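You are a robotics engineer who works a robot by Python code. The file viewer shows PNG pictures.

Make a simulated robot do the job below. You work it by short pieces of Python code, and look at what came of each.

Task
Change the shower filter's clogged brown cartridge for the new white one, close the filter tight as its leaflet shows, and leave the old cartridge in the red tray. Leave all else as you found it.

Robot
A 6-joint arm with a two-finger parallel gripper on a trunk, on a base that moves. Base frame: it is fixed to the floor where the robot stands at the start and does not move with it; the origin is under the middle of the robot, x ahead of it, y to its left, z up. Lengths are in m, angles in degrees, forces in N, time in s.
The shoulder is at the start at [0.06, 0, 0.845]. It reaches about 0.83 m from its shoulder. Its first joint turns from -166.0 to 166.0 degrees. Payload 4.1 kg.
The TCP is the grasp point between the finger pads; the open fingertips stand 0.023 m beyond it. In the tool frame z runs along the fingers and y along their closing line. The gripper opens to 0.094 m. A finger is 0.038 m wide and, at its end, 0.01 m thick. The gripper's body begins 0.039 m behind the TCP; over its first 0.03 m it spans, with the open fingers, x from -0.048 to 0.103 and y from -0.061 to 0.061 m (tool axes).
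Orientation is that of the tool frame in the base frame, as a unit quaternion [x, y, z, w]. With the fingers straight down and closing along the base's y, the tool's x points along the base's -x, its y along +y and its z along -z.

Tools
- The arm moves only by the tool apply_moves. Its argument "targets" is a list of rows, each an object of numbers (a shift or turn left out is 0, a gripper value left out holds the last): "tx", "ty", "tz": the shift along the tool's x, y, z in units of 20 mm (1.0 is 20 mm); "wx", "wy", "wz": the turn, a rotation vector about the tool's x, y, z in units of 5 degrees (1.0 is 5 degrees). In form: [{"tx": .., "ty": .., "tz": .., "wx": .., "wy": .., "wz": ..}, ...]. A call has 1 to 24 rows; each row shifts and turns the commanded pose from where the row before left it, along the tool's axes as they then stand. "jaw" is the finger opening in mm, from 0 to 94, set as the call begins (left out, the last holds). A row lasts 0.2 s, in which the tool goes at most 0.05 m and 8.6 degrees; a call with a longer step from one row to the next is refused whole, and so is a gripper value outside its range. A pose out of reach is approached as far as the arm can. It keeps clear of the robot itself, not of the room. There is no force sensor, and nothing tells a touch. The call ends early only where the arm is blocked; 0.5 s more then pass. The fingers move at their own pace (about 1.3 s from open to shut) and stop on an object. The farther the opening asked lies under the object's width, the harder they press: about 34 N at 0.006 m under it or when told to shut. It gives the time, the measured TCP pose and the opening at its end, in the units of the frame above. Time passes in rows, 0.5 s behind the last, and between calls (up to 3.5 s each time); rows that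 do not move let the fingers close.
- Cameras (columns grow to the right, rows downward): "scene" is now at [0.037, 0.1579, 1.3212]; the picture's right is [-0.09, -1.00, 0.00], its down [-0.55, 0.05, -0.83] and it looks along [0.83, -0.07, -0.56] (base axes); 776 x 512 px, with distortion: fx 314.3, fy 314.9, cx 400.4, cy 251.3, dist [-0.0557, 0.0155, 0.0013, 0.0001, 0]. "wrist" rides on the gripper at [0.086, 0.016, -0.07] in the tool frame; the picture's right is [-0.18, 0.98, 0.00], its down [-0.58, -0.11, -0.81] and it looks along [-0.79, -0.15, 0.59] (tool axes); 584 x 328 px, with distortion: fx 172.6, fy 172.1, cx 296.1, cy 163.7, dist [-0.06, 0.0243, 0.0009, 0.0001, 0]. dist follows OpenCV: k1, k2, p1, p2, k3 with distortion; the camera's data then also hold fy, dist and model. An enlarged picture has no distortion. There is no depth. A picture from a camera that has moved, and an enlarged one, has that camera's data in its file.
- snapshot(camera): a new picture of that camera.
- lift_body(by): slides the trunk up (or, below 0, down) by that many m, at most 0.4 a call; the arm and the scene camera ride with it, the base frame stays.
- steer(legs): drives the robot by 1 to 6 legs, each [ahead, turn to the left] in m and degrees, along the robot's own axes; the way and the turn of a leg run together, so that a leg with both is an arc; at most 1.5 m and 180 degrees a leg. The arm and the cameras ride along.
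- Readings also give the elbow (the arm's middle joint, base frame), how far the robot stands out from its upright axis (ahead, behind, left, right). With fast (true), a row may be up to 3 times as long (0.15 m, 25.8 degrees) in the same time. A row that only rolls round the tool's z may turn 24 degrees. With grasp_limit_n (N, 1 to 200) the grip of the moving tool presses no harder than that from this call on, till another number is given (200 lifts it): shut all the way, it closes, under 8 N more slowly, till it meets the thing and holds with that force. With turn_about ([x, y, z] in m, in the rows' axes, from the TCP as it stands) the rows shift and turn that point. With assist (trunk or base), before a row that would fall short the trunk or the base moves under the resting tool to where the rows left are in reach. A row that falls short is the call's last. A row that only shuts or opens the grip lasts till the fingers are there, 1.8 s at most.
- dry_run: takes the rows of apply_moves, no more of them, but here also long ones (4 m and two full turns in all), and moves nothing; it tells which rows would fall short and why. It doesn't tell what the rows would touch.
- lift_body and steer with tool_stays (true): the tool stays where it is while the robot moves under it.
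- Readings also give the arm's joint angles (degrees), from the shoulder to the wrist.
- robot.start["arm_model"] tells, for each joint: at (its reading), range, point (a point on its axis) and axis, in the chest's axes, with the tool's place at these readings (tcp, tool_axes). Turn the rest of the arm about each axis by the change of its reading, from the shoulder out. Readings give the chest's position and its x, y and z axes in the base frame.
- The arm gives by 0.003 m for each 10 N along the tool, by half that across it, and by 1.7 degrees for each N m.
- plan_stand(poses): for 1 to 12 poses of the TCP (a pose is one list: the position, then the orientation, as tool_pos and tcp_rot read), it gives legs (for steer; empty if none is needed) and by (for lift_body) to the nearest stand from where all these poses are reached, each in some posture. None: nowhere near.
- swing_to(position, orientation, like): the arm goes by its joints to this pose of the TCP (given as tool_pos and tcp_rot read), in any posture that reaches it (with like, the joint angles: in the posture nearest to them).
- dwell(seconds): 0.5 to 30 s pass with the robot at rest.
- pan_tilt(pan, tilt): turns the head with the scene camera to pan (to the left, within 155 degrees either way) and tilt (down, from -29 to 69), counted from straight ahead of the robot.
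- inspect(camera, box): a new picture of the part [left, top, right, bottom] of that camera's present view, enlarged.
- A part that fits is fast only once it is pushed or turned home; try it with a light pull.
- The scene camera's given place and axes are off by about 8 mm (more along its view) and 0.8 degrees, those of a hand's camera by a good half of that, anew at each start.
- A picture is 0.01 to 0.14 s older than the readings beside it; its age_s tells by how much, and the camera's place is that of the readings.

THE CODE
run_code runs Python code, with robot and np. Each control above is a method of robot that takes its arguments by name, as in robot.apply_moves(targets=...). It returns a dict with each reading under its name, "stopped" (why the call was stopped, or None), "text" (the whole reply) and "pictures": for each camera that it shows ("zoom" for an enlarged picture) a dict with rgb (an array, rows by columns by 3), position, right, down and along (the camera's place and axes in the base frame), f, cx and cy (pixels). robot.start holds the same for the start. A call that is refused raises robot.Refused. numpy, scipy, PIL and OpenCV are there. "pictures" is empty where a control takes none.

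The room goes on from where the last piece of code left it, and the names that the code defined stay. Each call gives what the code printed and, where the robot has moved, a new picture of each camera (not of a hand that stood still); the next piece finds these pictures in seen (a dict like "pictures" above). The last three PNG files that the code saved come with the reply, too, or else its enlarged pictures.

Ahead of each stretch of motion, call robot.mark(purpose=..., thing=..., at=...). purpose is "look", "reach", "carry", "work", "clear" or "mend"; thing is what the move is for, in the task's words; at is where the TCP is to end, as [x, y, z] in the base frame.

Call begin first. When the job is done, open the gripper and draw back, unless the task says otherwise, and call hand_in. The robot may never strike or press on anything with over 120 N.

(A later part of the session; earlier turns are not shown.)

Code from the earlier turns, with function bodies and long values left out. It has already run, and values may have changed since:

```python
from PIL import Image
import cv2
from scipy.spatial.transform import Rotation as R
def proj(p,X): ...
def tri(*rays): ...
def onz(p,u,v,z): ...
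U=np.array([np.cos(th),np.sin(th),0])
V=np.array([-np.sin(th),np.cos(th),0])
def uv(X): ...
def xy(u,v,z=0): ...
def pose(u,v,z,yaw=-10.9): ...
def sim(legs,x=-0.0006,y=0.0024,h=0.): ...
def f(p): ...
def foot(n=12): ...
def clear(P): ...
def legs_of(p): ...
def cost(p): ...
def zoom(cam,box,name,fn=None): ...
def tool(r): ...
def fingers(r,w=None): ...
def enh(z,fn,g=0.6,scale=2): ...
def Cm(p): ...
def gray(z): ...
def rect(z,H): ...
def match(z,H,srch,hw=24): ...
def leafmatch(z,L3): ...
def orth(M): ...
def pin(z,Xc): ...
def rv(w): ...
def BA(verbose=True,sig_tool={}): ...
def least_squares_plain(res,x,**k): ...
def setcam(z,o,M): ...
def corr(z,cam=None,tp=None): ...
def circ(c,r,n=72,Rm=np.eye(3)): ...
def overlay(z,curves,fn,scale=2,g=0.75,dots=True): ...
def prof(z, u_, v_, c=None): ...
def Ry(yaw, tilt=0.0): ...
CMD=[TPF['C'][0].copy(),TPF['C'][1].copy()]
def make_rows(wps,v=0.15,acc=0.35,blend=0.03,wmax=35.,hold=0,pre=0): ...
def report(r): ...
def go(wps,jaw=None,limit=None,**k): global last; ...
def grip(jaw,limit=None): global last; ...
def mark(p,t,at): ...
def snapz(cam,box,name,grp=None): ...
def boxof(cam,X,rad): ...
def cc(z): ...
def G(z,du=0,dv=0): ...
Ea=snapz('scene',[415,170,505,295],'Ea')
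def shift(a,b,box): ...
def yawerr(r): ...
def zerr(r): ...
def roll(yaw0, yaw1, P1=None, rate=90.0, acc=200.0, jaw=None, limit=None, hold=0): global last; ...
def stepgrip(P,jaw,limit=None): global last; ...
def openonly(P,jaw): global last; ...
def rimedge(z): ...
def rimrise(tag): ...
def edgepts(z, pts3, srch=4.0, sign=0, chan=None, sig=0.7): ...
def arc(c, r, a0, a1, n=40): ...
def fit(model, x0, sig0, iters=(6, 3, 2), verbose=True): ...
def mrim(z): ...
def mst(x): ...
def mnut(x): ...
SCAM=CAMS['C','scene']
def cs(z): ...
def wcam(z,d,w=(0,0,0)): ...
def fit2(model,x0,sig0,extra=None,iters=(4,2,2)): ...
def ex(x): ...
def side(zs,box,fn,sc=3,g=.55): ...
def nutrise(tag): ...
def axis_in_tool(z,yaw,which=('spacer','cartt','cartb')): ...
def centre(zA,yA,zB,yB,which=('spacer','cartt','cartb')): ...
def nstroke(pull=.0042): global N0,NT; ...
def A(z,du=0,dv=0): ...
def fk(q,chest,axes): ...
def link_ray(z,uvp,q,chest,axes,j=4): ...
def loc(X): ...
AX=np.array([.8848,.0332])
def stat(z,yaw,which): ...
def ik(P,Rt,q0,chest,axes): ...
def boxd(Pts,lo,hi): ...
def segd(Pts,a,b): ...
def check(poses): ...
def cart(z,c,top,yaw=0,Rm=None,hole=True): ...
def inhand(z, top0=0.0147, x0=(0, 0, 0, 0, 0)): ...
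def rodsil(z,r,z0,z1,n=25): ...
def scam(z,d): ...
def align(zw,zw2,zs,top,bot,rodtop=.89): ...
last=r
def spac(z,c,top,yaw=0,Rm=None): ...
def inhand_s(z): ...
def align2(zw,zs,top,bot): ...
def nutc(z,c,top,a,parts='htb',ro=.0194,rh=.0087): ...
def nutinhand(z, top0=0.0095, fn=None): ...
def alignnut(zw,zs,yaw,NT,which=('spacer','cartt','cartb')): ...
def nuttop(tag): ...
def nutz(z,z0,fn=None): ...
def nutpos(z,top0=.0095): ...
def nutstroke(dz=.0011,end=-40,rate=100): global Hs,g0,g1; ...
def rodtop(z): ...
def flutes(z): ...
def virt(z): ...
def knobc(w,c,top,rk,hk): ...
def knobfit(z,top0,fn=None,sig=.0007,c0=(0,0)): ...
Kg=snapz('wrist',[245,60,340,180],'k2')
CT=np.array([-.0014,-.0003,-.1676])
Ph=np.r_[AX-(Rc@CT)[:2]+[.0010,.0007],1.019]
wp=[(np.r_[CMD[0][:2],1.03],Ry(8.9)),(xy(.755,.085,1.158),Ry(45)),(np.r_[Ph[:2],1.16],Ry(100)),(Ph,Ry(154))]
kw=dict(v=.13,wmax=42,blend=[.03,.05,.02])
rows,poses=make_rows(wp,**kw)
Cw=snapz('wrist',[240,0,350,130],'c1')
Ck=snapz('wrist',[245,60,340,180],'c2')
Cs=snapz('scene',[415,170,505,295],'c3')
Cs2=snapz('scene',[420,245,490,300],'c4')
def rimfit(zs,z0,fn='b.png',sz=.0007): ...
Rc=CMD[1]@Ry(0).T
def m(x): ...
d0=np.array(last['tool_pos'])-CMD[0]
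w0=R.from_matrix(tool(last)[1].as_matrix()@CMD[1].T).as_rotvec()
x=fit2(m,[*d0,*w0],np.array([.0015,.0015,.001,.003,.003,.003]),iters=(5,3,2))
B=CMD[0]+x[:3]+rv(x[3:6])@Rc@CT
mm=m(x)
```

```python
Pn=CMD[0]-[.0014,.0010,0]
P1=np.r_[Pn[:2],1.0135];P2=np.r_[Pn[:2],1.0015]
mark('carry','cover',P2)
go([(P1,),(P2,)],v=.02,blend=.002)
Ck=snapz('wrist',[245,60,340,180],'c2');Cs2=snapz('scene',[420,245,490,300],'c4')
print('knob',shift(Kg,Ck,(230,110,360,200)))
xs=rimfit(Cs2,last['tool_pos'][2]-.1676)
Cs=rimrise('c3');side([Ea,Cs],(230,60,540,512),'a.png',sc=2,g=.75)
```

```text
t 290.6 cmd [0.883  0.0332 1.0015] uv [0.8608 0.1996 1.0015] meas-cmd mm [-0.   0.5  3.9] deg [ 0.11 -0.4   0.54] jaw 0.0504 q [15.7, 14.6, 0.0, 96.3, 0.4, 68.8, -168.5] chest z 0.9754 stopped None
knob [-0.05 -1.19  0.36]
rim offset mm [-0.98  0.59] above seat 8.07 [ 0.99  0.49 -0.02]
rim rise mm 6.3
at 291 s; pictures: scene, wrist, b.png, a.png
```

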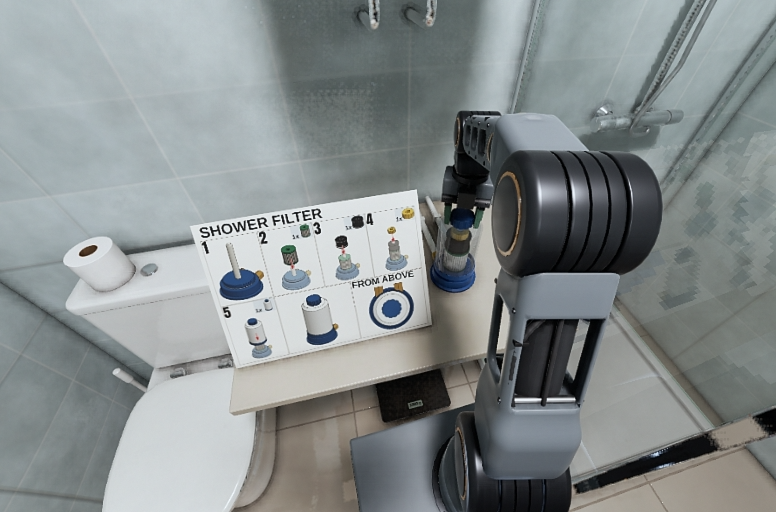

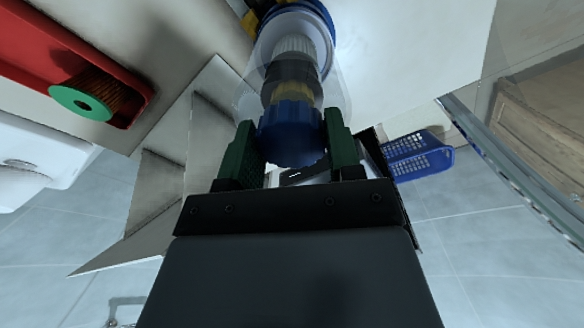

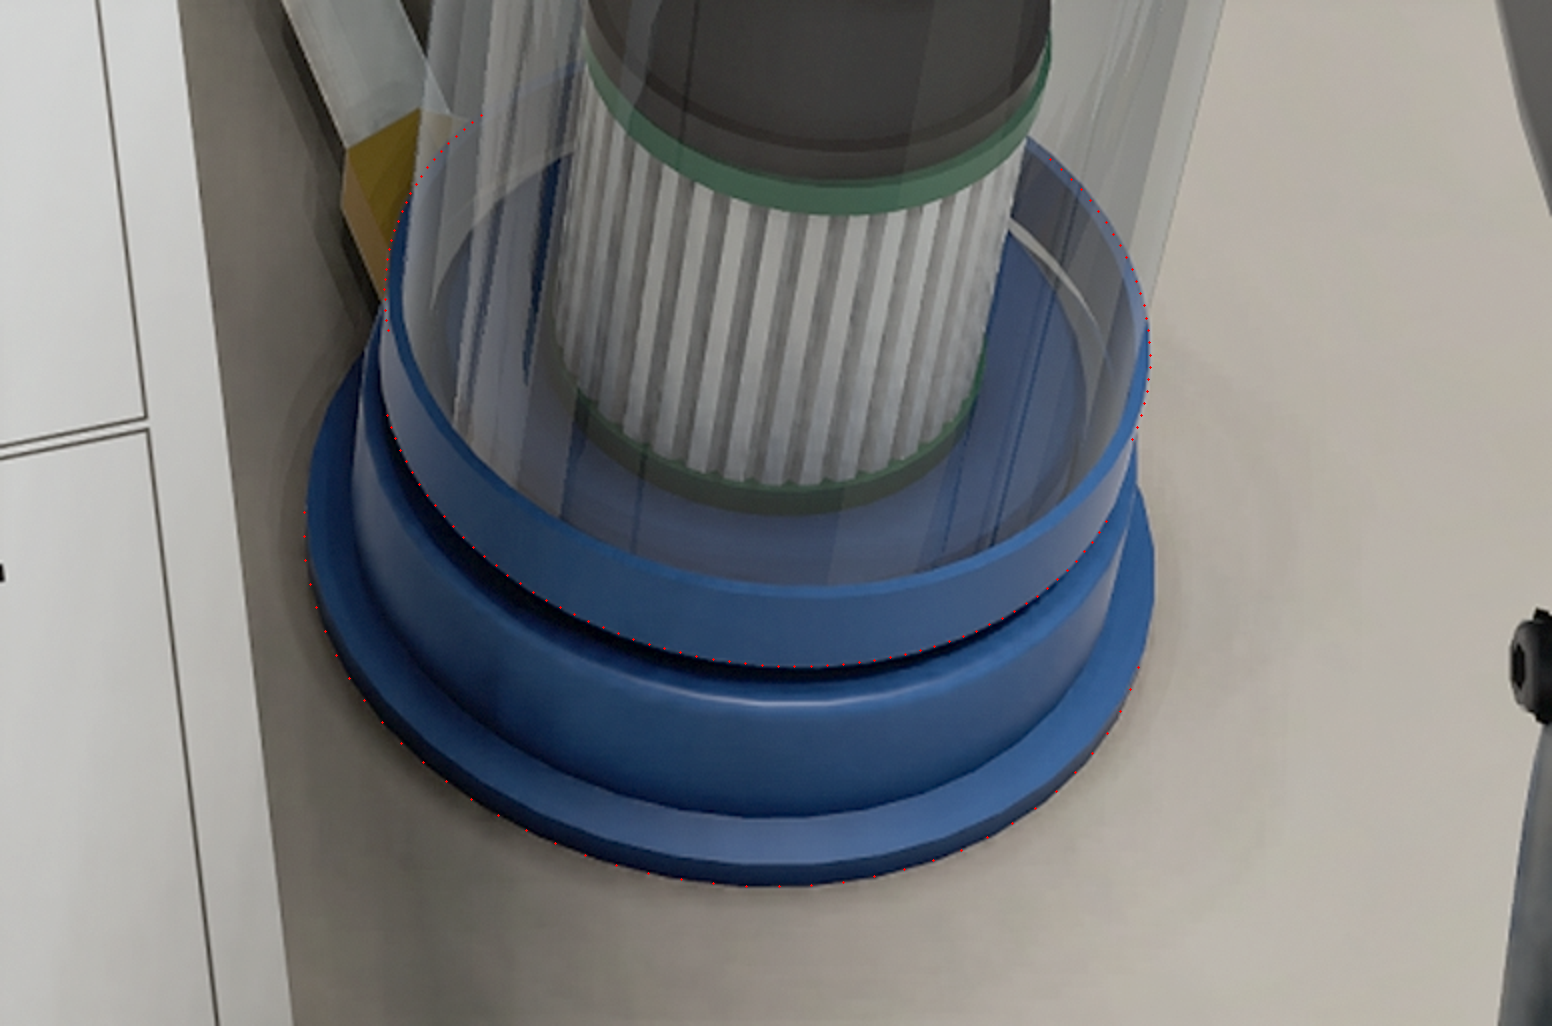

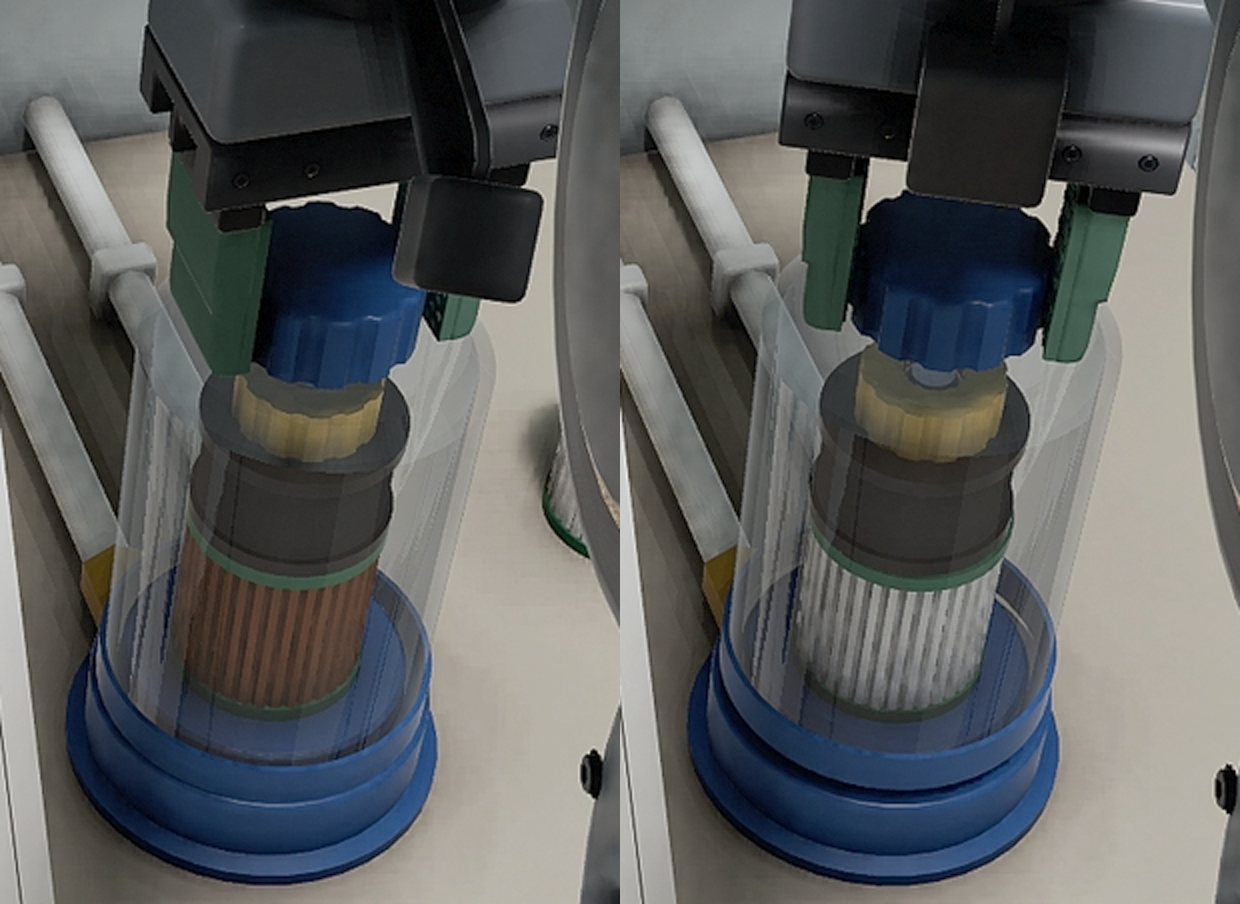

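```python
def rollabout(yaw0,yaw1,off,dP,rate=90.,acc=200.):
    global last
    D=abs(yaw1-yaw0);vv=min(rate,np.sqrt(acc*D));T=D/vv+vv/acc;N=int(np.ceil(T/.2));ta=vv/acc
    sof=lambda t:(.5*acc*t*t if t<ta else (D-.5*acc*(T-t)**2 if t>T-ta else .5*vv*ta+vv*(t-ta)))/D
    o=Ry(0).T@np.r_[off[:2],0];p=CMD[0].copy();Rt=CMD[1].copy();C=p+Rt@o;rows=[];s0=0
    for i in range(1,N+1):
        s=sof(T*i/N);dy=(yaw1-yaw0)*(s-s0);Rn=Rt@rv([0,0,np.radians(-dy)]);q=C+np.array(dP)*s-Rn@o;t=Rt.T@(q-p)/.02
        rows.append(dict(tx=round(float(t[0]),5),ty=round(float(t[1]),5),tz=round(float(t[2]),5),wz=round(-dy/5,5)));p,Rt,s0=q,Rn,s
    r=robot.apply_moves(targets=rows);last=r
    if r['stopped']:
        print(r['text']);CMD[0],CMD[1]=np.array(r['tool_pos']),tool(r)[1].as_matrix();return r
    CMD[0],CMD[1]=p,Rt;report(r);return r
mark('work','cover',CMD[0]+[.002,-.001,-.0017])
r=rollabout(154,-54,[-.0014,-.0001],[0,0,-.0017],rate=85)
Ck=snapz('wrist',[245,60,340,180],'c2');Cs2=snapz('scene',[420,245,490,300],'c4')
Cs=rimrise('c3');enh(Cs2,'b.png',g=.75,scale=1);side([Kg,Ck],(130,0,450,327),'a.png',sc=2)
```

```text
t 293.9 cmd [0.8852 0.0316 0.9998] uv [0.8633 0.1985 0.9998] meas-cmd mm [0.8 0.3 3. ] deg [-0.13  0.22  0.89] jaw 0.0503 q [15.5, 15.4, 0.0, 95.6, -0.2, 69.2, 39.4] chest z 0.9753 stopped None
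rim rise mm 4.32
at 294 s; pictures: scene, wrist, b.png, a.png
```

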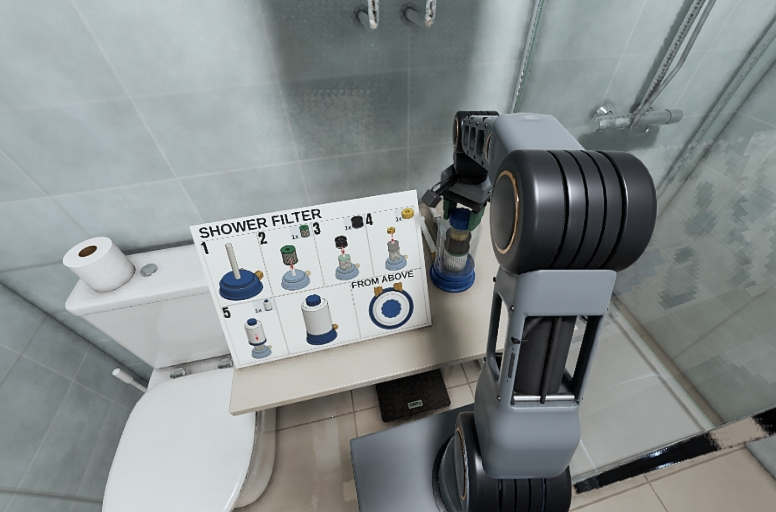

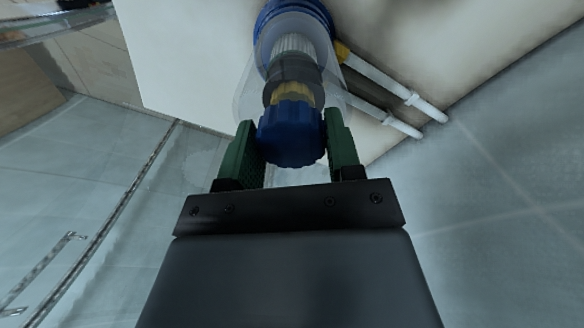

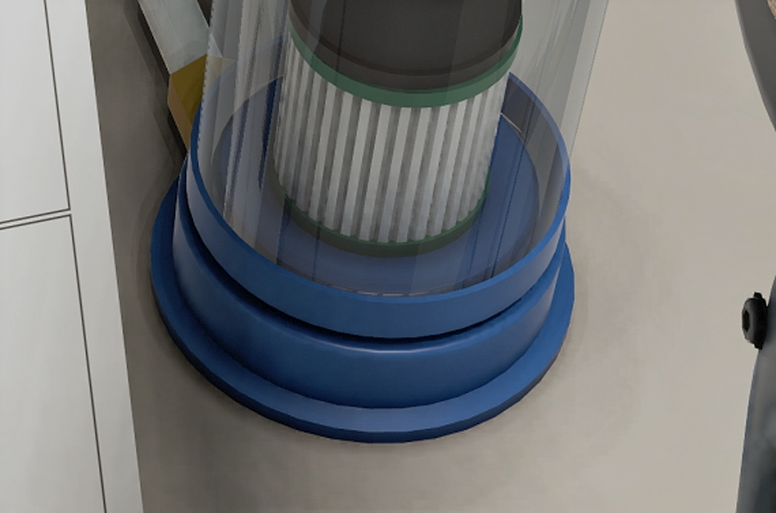

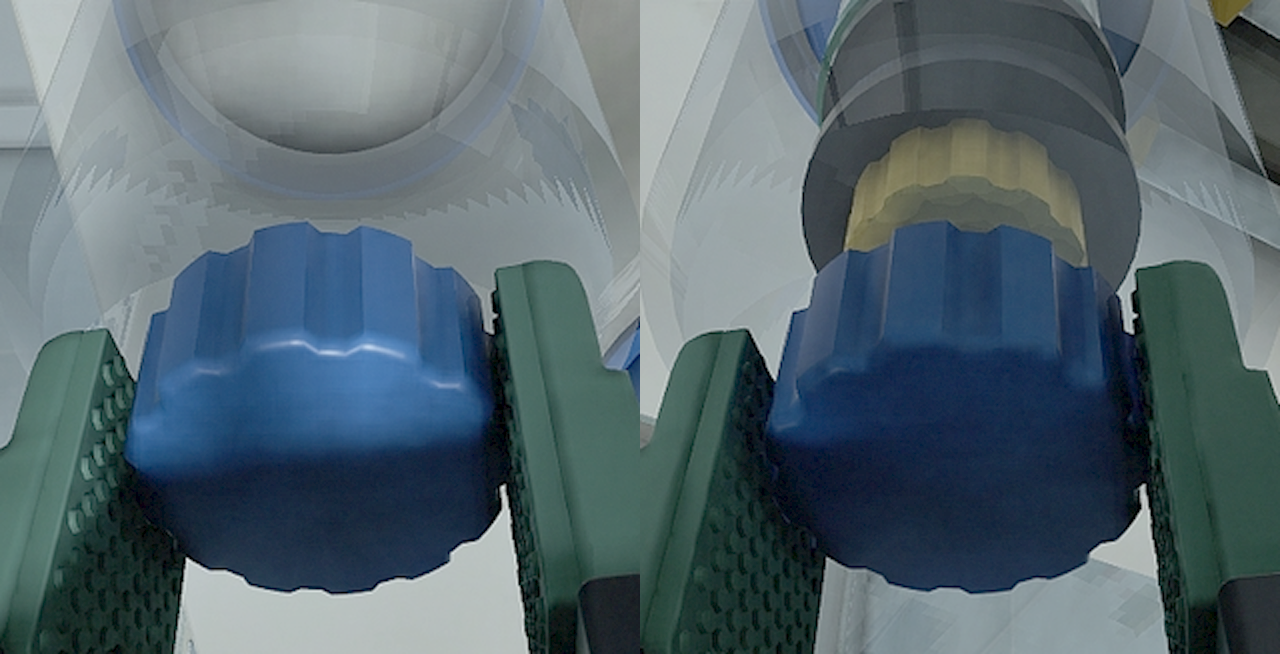

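```python
Cc=np.array([.8847,.0330])
def coverstroke(z,dz=.0017,end=-54,rate=95):
    global k0,k1,Cs
    Pc=np.r_[Cc,z]
    mark('work','cover',Pc-[0,0,dz])
    openonly(Pc,66);roll(-54,154,rate=115,acc=260);grip(0)
    k0=snapz('wrist',[245,60,340,180],'k0');xk=knobfit(k0,-.004,sig=.0015)
    r=roll(154,end,Pc-[0,0,dz],rate=rate,acc=220)
    k1=snapz('wrist',[245,60,340,180],'k1');print('yaw err',round(yawerr(r),2))
    Cs=rimrise('c3');return r
r=coverstroke(1.0018)
side([k0,k1],(130,0,450,327),'a.png',sc=2)
if not r['stopped'] and yawerr(r)<1.3:
    r=coverstroke(CMD[0][2]);side([k0,k1],(130,0,450,327),'b.png',sc=2)
```

```text
t 294.7 cmd [0.8847 0.033  1.0018] uv [0.8625 0.1997 1.0018] meas-cmd mm [-1.8 -0.9  1. ] deg [-0.13  0.22  0.79] jaw 0.0661 q [15.5, 15.0, 0.0, 95.9, -0.3, 69.3, 39.6] chest z 0.9753 stopped None
t 297.4 cmd [0.8847 0.033  1.0018] uv [0.8625 0.1997 1.0018] meas-cmd mm [-1.7 -1.1  0.8] deg [0.07 0.22 0.43] jaw 0.0661 q [15.6, 15.0, 0.0, 95.9, 0.1, 69.2, -168.3] chest z 0.9753 stopped None
t 298.9 cmd [0.8847 0.033  1.0018] uv [0.8625 0.1997 1.0018] meas-cmd mm [0.  0.2 1.6] deg [0.07 0.22 0.54] jaw 0.0508 q [15.5, 15.1, 0.0, 95.9, 0.1, 69.2, -168.3] chest z 0.9753 stopped None
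knob in tool [-0.99  0.29 -4.76 25.37 19.99]
t 302.0 cmd [0.8847 0.033  1.0001] uv [0.8625 0.1997 1.0001] meas-cmd mm [-0.1 -0.6  2.3] deg [-0.22 -0.13  0.89] jaw 0.0508 q [15.4, 14.9, 0.0, 96.3, -0.2, 68.5, 39.5] chest z 0.9751 stopped None
yaw err 0.89
rim rise mm 2.52
t 302.8 cmd [0.8847 0.033  1.0001] uv [0.8625 0.1997 1.0001] meas-cmd mm [-0.9 -0.1  1.6] deg [-0.22 -0.13  0.22] jaw 0.0657 q [15.4, 14.8, 0.0, 96.3, -0.2, 68.6, 40.1] chest z 0.9754 stopped None
t 305.6 cmd [0.8847 0.033  1.0001] uv [0.8625 0.1997 1.0001] meas-cmd mm [-0.9  1.   1.3] deg [-0.04 -0.11  0.68] jaw 0.0657 q [15.4, 14.9, 0.0, 96.4, 0.0, 68.4, -168.4] chest z 0.9754 stopped None
t 306.9 cmd [0.8847 0.033  1.0001] uv [0.8625 0.1997 1.0001] meas-cmd mm [-0.7  1.3  1.8] deg [-0.04 -0.11  0.68] jaw 0.0502 q [15.5, 14.9, 0.0, 96.4, 0.0, 68.5, -168.4] chest z 0.9754 stopped None
knob in tool [-1.15  0.42 -4.8  25.28 20.24]
t 310.1 cmd [0.8847 0.033  0.9984] uv [0.8625 0.1997 0.9984] meas-cmd mm [-1.2 -0.3  1.5] deg [0.   0.   0.63] jaw 0.0502 q [15.5, 15.3, 0.0, 96.1, 0.1, 68.7, 39.6] chest z 0.9754 stopped None
yaw err 0.63
rim rise mm 0.59
at 310 s; pictures: scene, wrist, a.png, b.png
```

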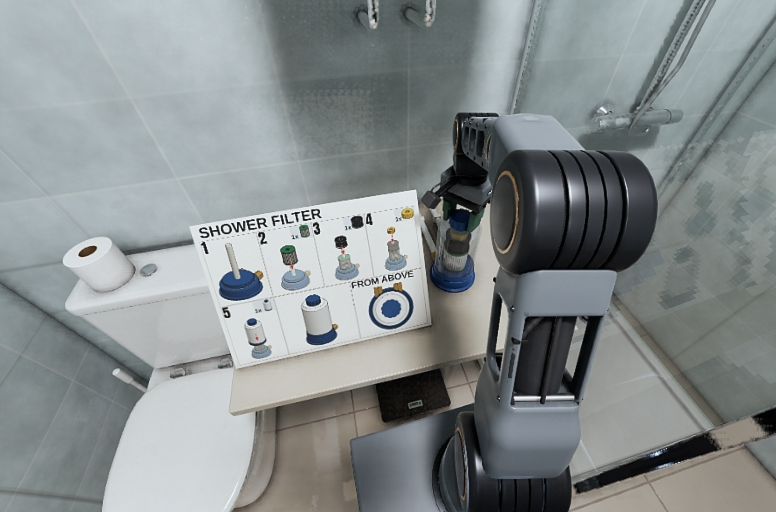

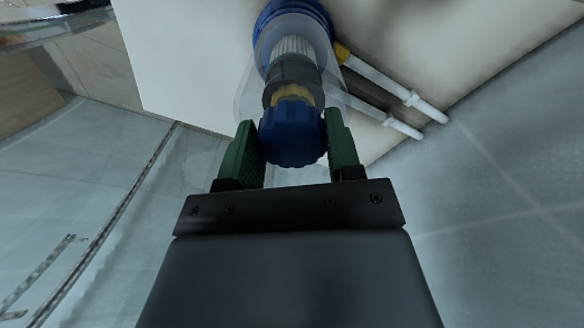

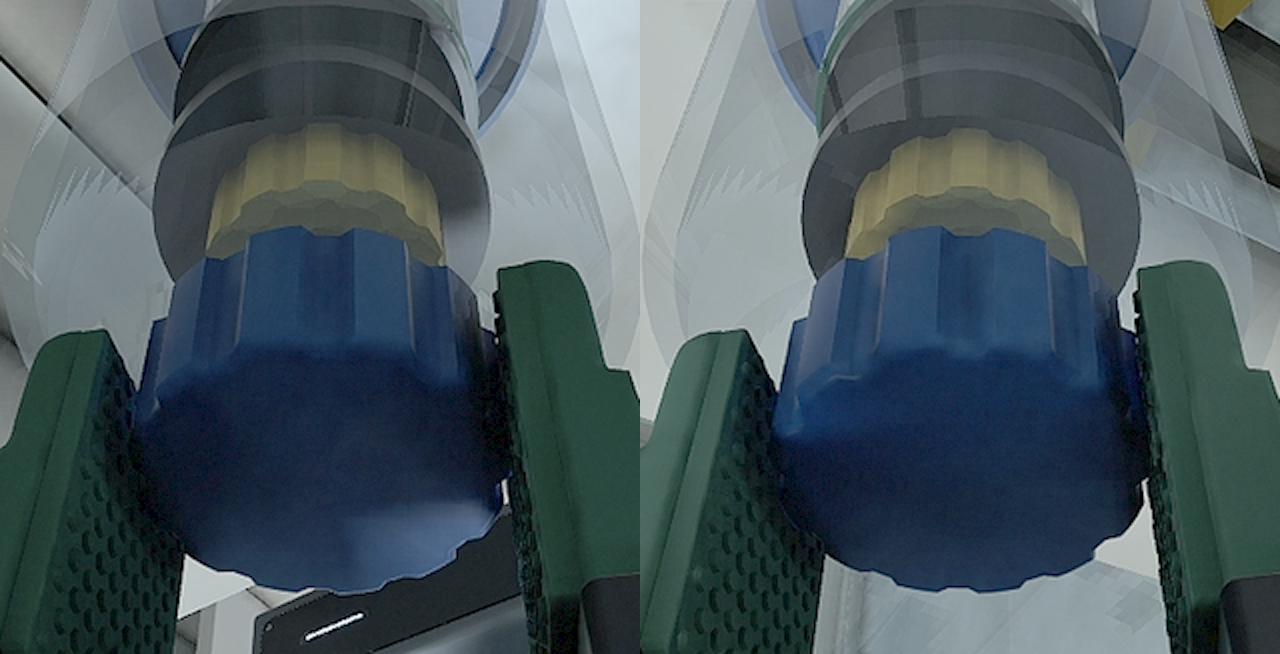

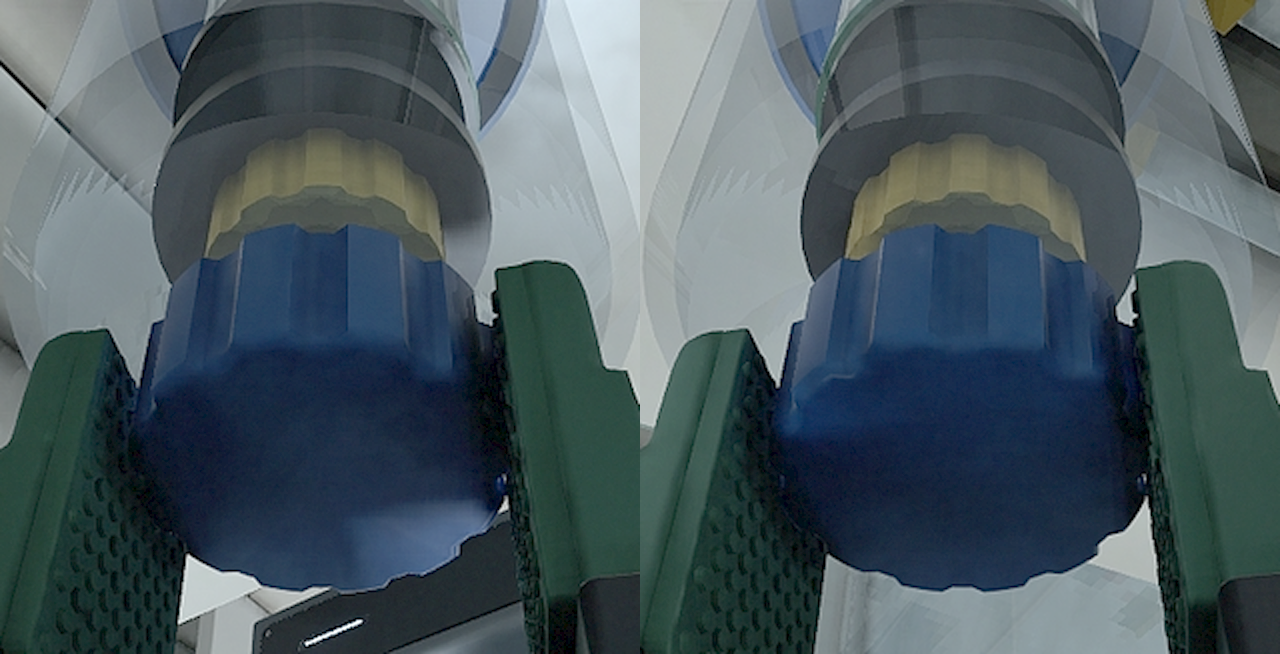

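```python
Pc=np.r_[Cc,CMD[0][2]]
mark('work','cover',Pc-[0,0,.0009])
openonly(Pc,66);roll(-54,96,rate=115,acc=260);grip(0)
k0=snapz('wrist',[245,60,340,180],'k0');xk=knobfit(k0,-.004,sig=.0015)
r=roll(96,-4,Pc-[0,0,.0008],rate=80);yw=-4
print('yaw err',round(yawerr(r),2));Cs=rimrise('c3')
while not r['stopped'] and yawerr(r)<1.3 and yw>-42:
    r=roll(yw,yw-12,rate=45);yw-=12;print(yw,'yaw err',round(yawerr(r),2));Cs=rimrise('c3')
k1=snapz('wrist',[245,60,340,180],'k1');side([k0,k1],(130,0,450,327),'a.png',sc=2)
side([Ea,Cs],(230,60,540,512),'b.png',sc=2,g=.75)
```

```text
t 310.8 cmd [0.8847 0.033  0.9984] uv [0.8625 0.1997 0.9984] meas-cmd mm [-2.4 -0.3  2.6] deg [0.   0.   0.63] jaw 0.0663 q [15.5, 15.1, 0.0, 96.2, 0.1, 68.8, 39.6] chest z 0.9754 stopped None
t 313.0 cmd [0.8847 0.033  0.9984] uv [0.8625 0.1997 0.9984] meas-cmd mm [-2.5 -0.3  2.9] deg [0.01 0.16 0.93] jaw 0.0663 q [15.5, 15.1, 0.0, 96.2, 0.0, 68.9, -110.6] chest z 0.9754 stopped None
t 314.1 cmd [0.8847 0.033  0.9984] uv [0.8625 0.1997 0.9984] meas-cmd mm [-0.3 -0.1  2.7] deg [0.  0.  0.6] jaw 0.0505 q [15.5, 15.1, 0.0, 96.1, 0.0, 68.7, -110.3] chest z 0.9754 stopped None
knob in tool [-1.01  0.39 -5.84 25.09 20.04]
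t 316.8 cmd [0.8847 0.033  0.9976] uv [0.8625 0.1997 0.9976] meas-cmd mm [-0.5  2.1  3.4] deg [-0.11  0.01  1.8 ] jaw 0.0505 q [15.5, 15.1, 0.0, 96.2, 0.1, 68.6, -11.4] chest z 0.9753 stopped None
yaw err 1.8
rim rise mm 0.03
at 317 s; pictures: scene, wrist, a.png, b.png
```

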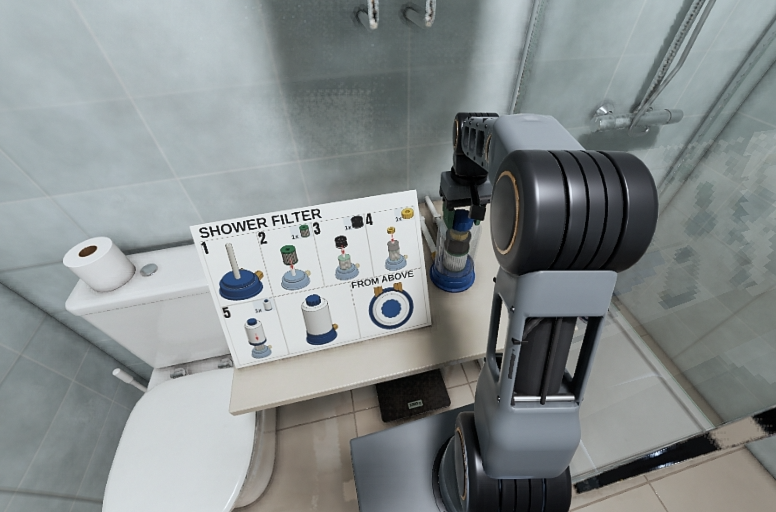

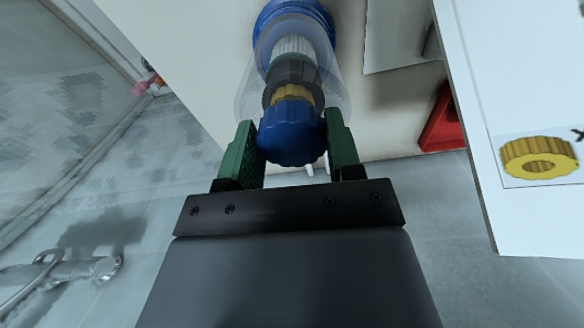

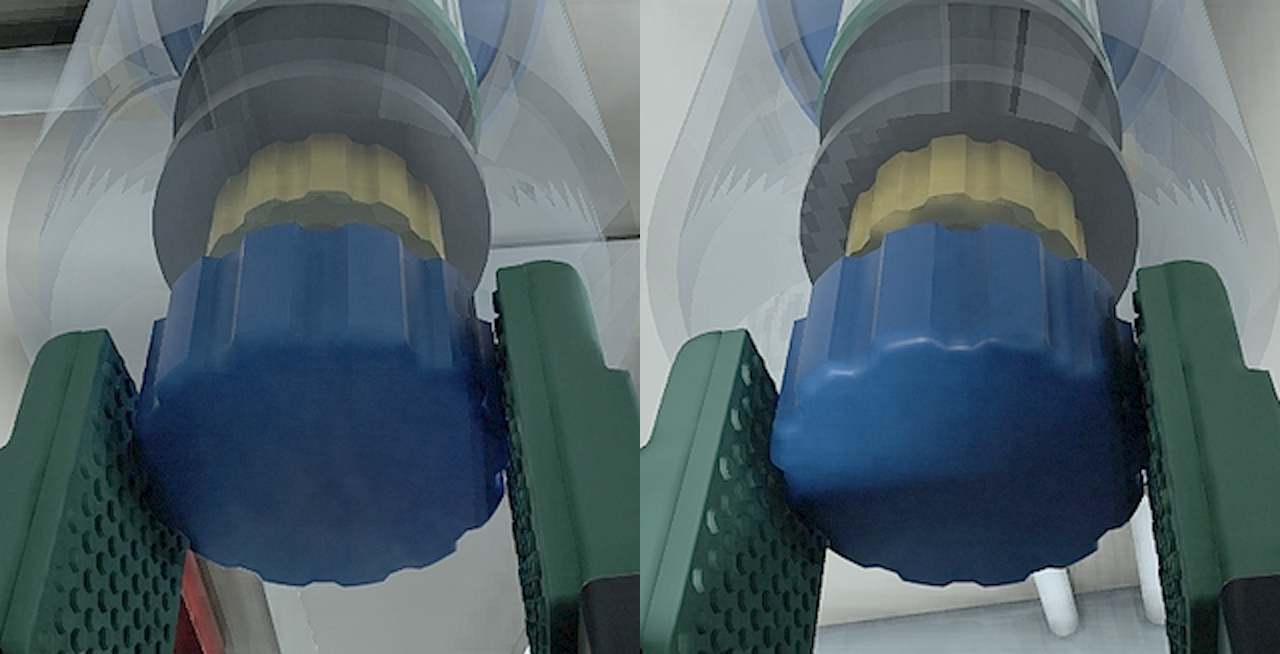

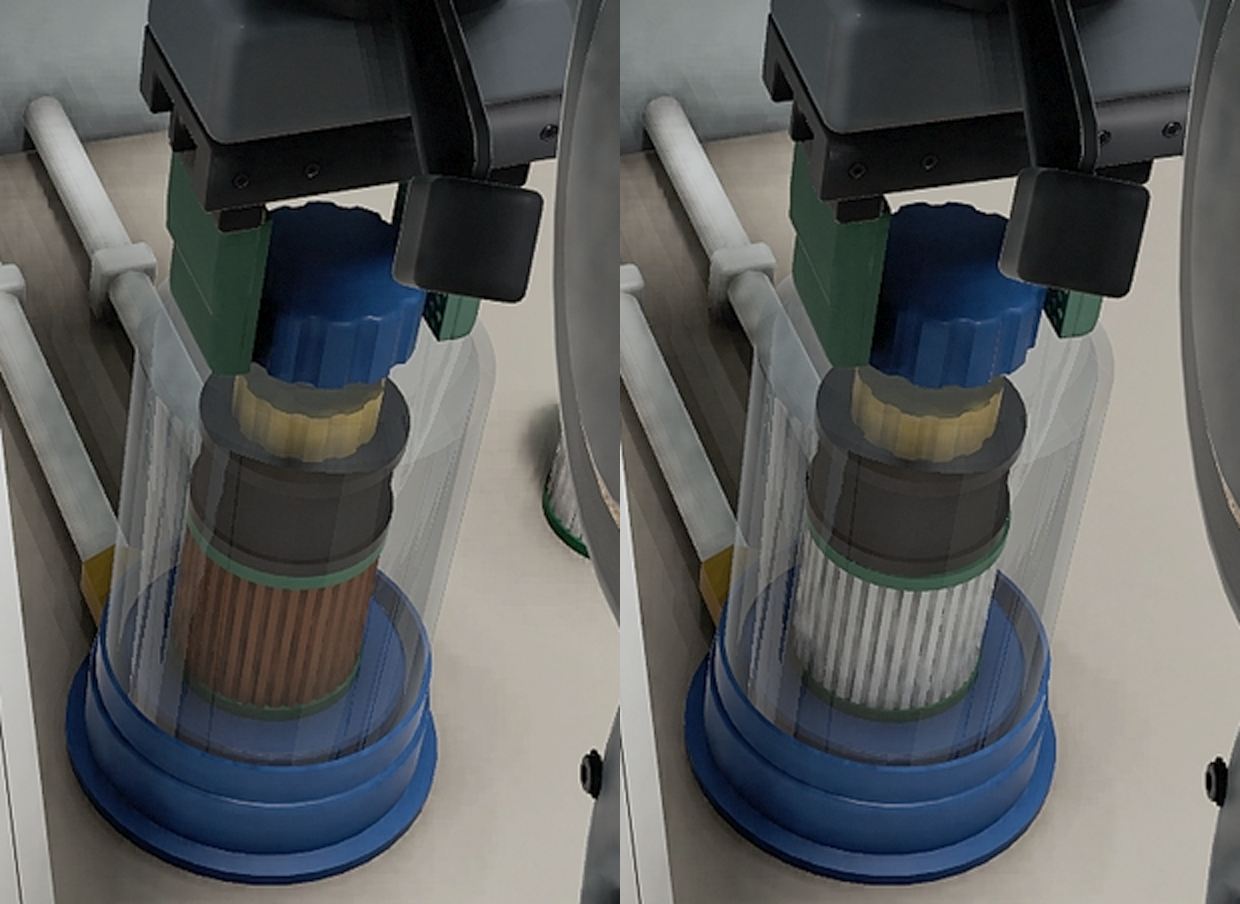

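```python
r=roll(-4,-10,rate=30);yw=-10
k2=snapz('wrist',[245,60,340,180],'k2');print('yaw err',round(yawerr(r),2));Cs=rimrise('c3')
def kfl(z):
    w=virt(z);n=knobfit(z,-.005,sig=.0015)
    an=np.arange(-90,90,.5);rr=np.linspace(.022,.029,30)
    P=np.array([[np.r_[n[:2],n[2]-.001]+r*(np.cos(np.radians(a))*U+np.sin(np.radians(a))*V) for a in an] for r in rr]).reshape(-1,3)
    q=proj(w,P).reshape(len(rr),len(an),2).astype(np.float32)
    return cv2.remap(z['rgb'],q[...,0],q[...,1],cv2.INTER_CUBIC)
F=np.concatenate([kfl(k0),kfl(k1),kfl(k2)],0)
Image.fromarray((255*(F/255.)**.55).astype(np.uint8)).resize((1440,450),Image.BICUBIC).save('c.png')
side([k1,k2],(130,0,450,327),'a.png',sc=2)
```

```text
t 317.6 cmd [0.8847 0.033  0.9976] uv [0.8625 0.1997 0.9976] meas-cmd mm [-0.8  2.3  3.7] deg [0.   0.   1.79] jaw 0.0503 q [15.5, 15.1, 0.0, 96.3, 0.0, 68.6, -5.5] chest z 0.9754 stopped None
yaw err 1.79
rim rise mm -0.05
knob in tool [-0.64  0.24 -6.23 25.21 20.09]
knob in tool [-0.98  0.18 -6.04 25.33 19.88]
knob in tool [-2.12  0.88 -5.21 25.38 20.46]
at 318 s; pictures: scene, wrist, c.png, a.png
```

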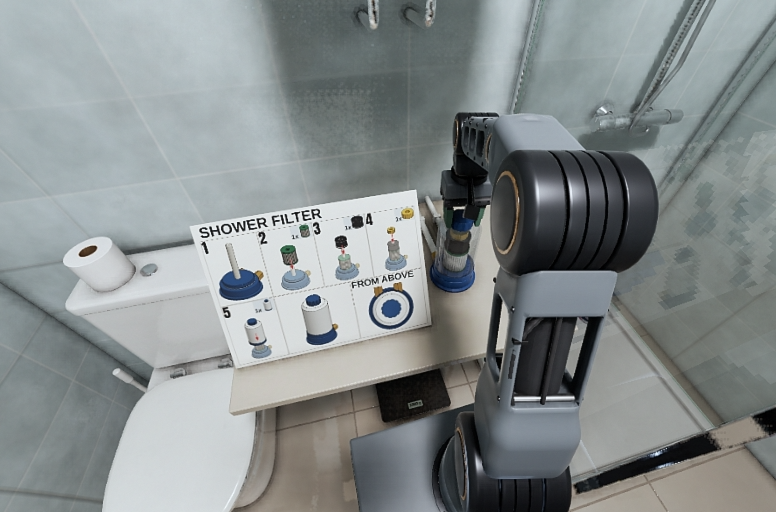

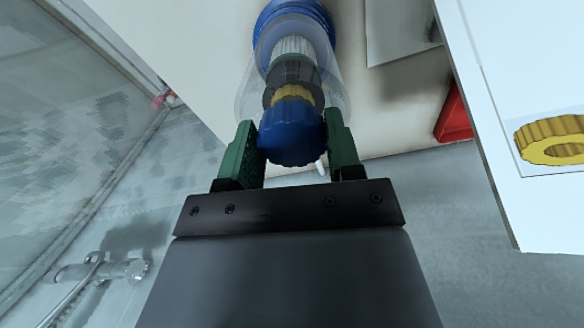

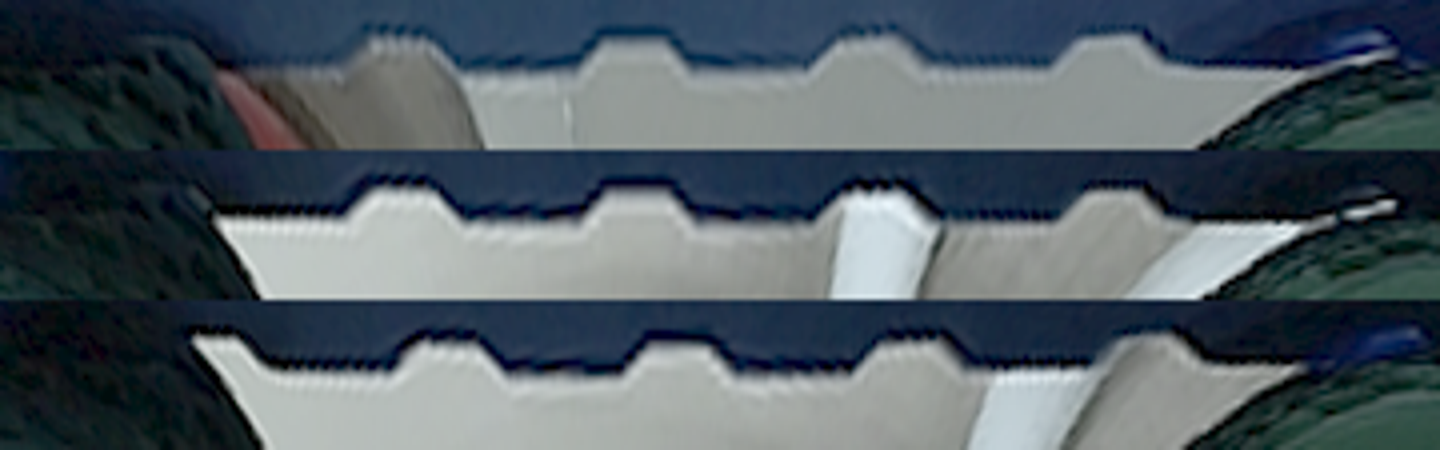

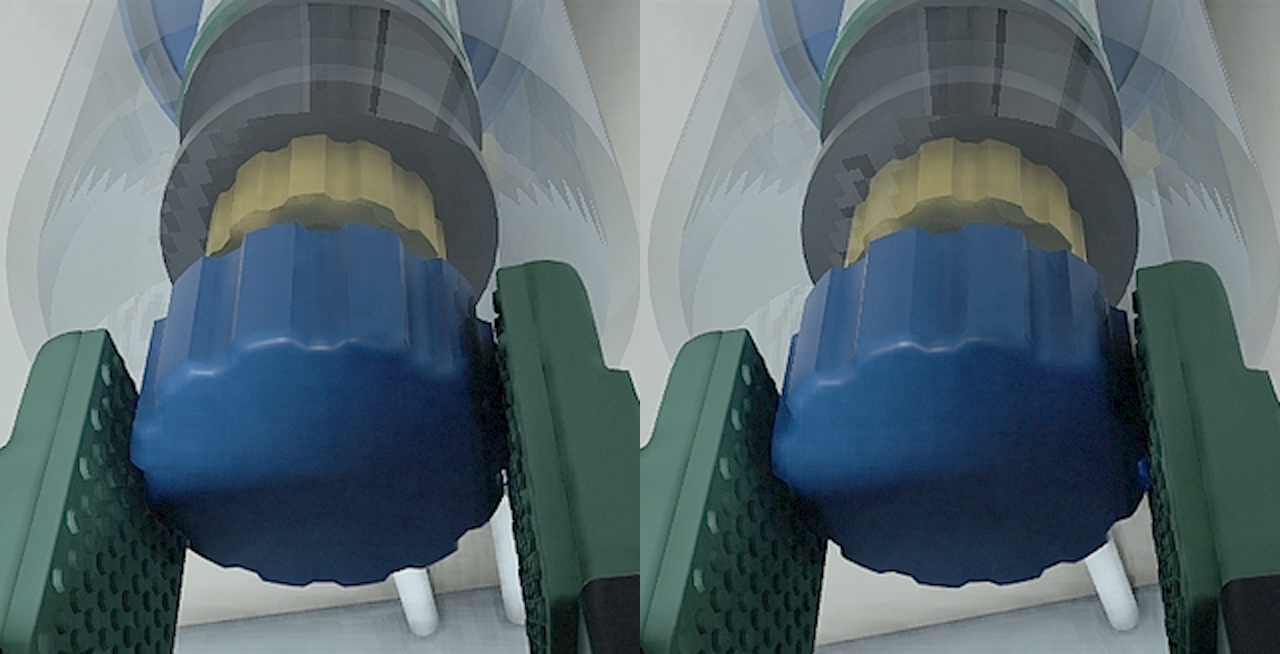

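```python
Pp=CMD[0]+[0,0,.008]
mark('work','cover',Pp)
r=go([(Pp,)],v=.015)
Cs=rimrise('c3');side([Ea,Cs],(230,60,540,512),'b.png',sc=2,g=.75)
```

```text
t 318.3 cmd [0.8847 0.033  1.0056] uv [0.8625 0.1997 1.0056] meas-cmd mm [-0.7  2.2 -4.2] deg [0.06 0.34 1.45] jaw 0.0502 q [15.5, 15.1, 0.0, 96.1, 0.0, 69.1, -5.2] chest z 0.9748 stopped None
rim rise mm 0.11
at 318 s; pictures: scene, wrist, b.png
```

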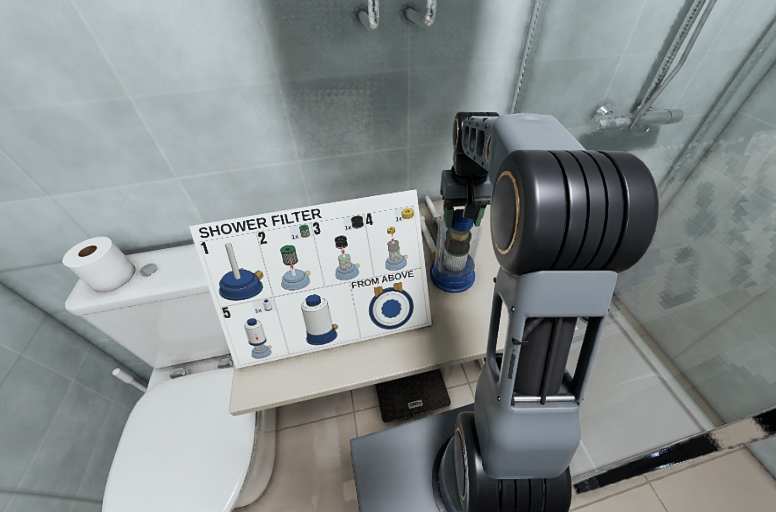

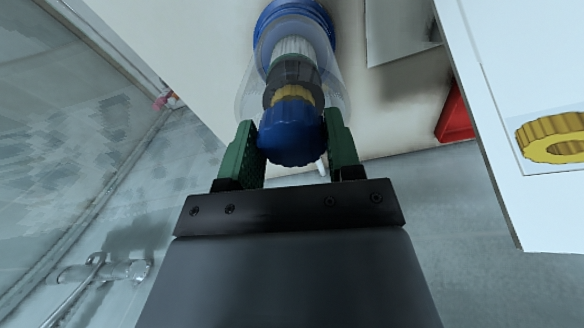

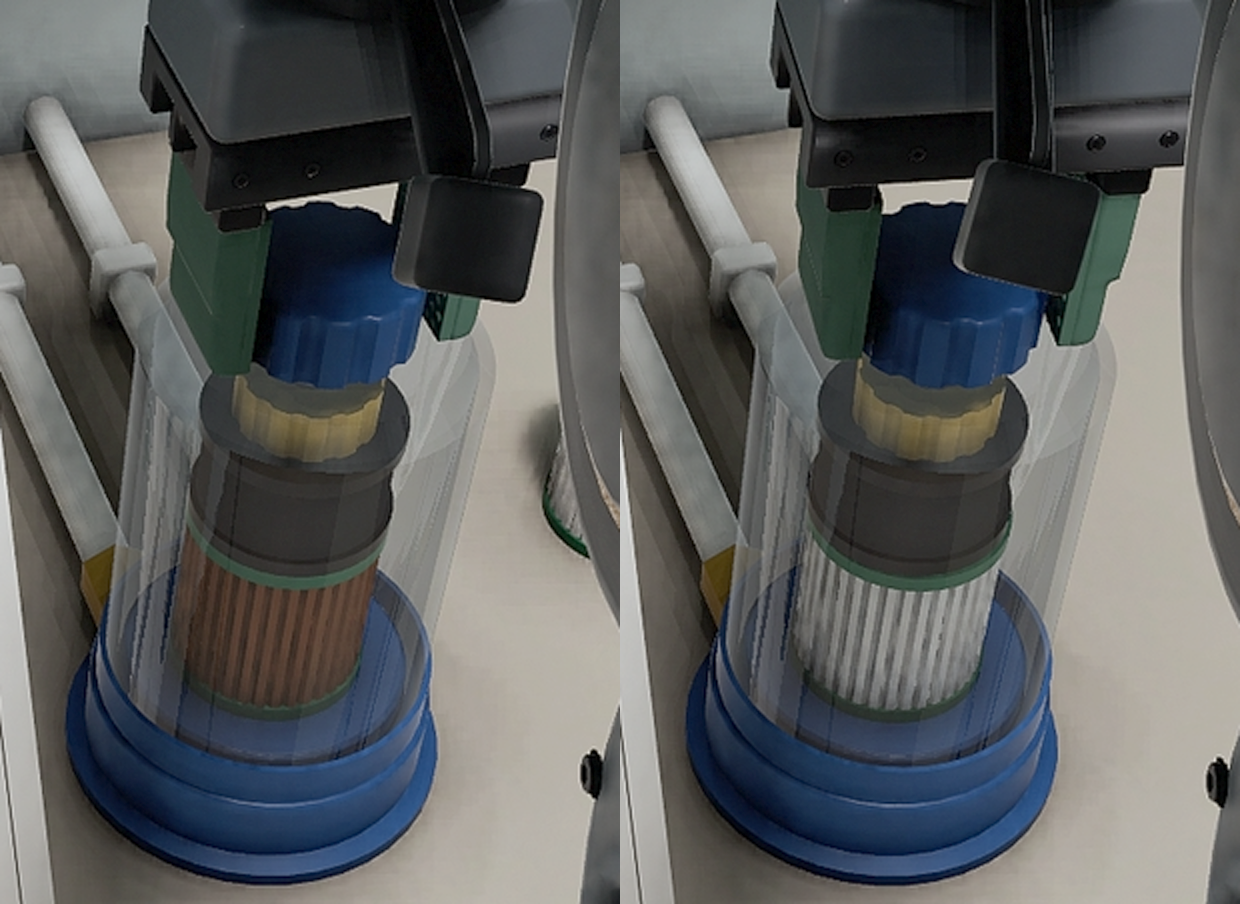

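```python
Pf=xy(.85,.16,1.14)
mark('clear','cover',Pf)
openonly(CMD[0]-[0,0,.002],68)
wp=[(np.r_[CMD[0][:2],1.055],Ry(-10)),(Pf,Ry(22))]
rows,poses=make_rows(wp,v=.14,blend=.025);check(poses[::2])
go(wp,v=.14,blend=.025,jaw=80)
Cs=rimrise('c3');enh(Cs,'a.png',g=.8)
w=robot.snapshot(camera='wrist')['pictures']['wrist']
Image.fromarray(w['rgb']).resize((1168,656),Image.BICUBIC).save('b.png')
```

```text
t 320.0 cmd [0.8847 0.033  1.0036] uv [0.8625 0.1997 1.0036] meas-cmd mm [-0.1 -0.9  3.9] deg [-0.11  0.02  0.39] jaw 0.0682 q [15.5, 14.7, 0.0, 95.6, 0.0, 69.6, -4.2] chest z 0.9751 stopped None
[0.862 0.2   1.01 ] err 1e-15 body 0.028 wrist 0.054 forearm 0.112 elbow 0.238 elbow at [0.54 0.28 1.27] [15. 15.  0. 95.  0. 70. -4.]
[0.862 0.198 1.052] err 2e-15 body 0.034 wrist 0.080 forearm 0.148 elbow 0.254 elbow at [0.54 0.28 1.27] [16. 14.  0. 90.  0. 77. -4.]
[0.857 0.184 1.089] err 1e-15 body 0.048 wrist 0.117 forearm 0.187 elbow 0.268 elbow at [0.53 0.28 1.27] [ 18.  13.   0.  84.   0.  83. -19.]
[0.852 0.168 1.124] err 2e-15 body 0.064 wrist 0.154 forearm 0.226 elbow 0.280 elbow at [0.53 0.27 1.27] [ 20.  13.   0.  78.   0.  89. -34.]
[0.85 0.16 1.14] err 1e-15 body 0.079 wrist 0.172 forearm 0.243 elbow 0.284 elbow at [0.53 0.27 1.27] [ 21.  14.   0.  75.   0.  92. -41.]
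t 322.2 cmd [ 0.8649 -0.0036  1.14  ] uv [0.85 0.16 1.14] meas-cmd mm [-0.3 -0.9  3.7] deg [-0.14  0.22  0.72] jaw 0.08 q [20.8, 13.7, 0.0, 73.8, -0.2, 92.6, -41.8] chest z 0.9751 stopped None
rim rise mm 0.0
at 322 s; pictures: scene, wrist, a.png, b.png
```

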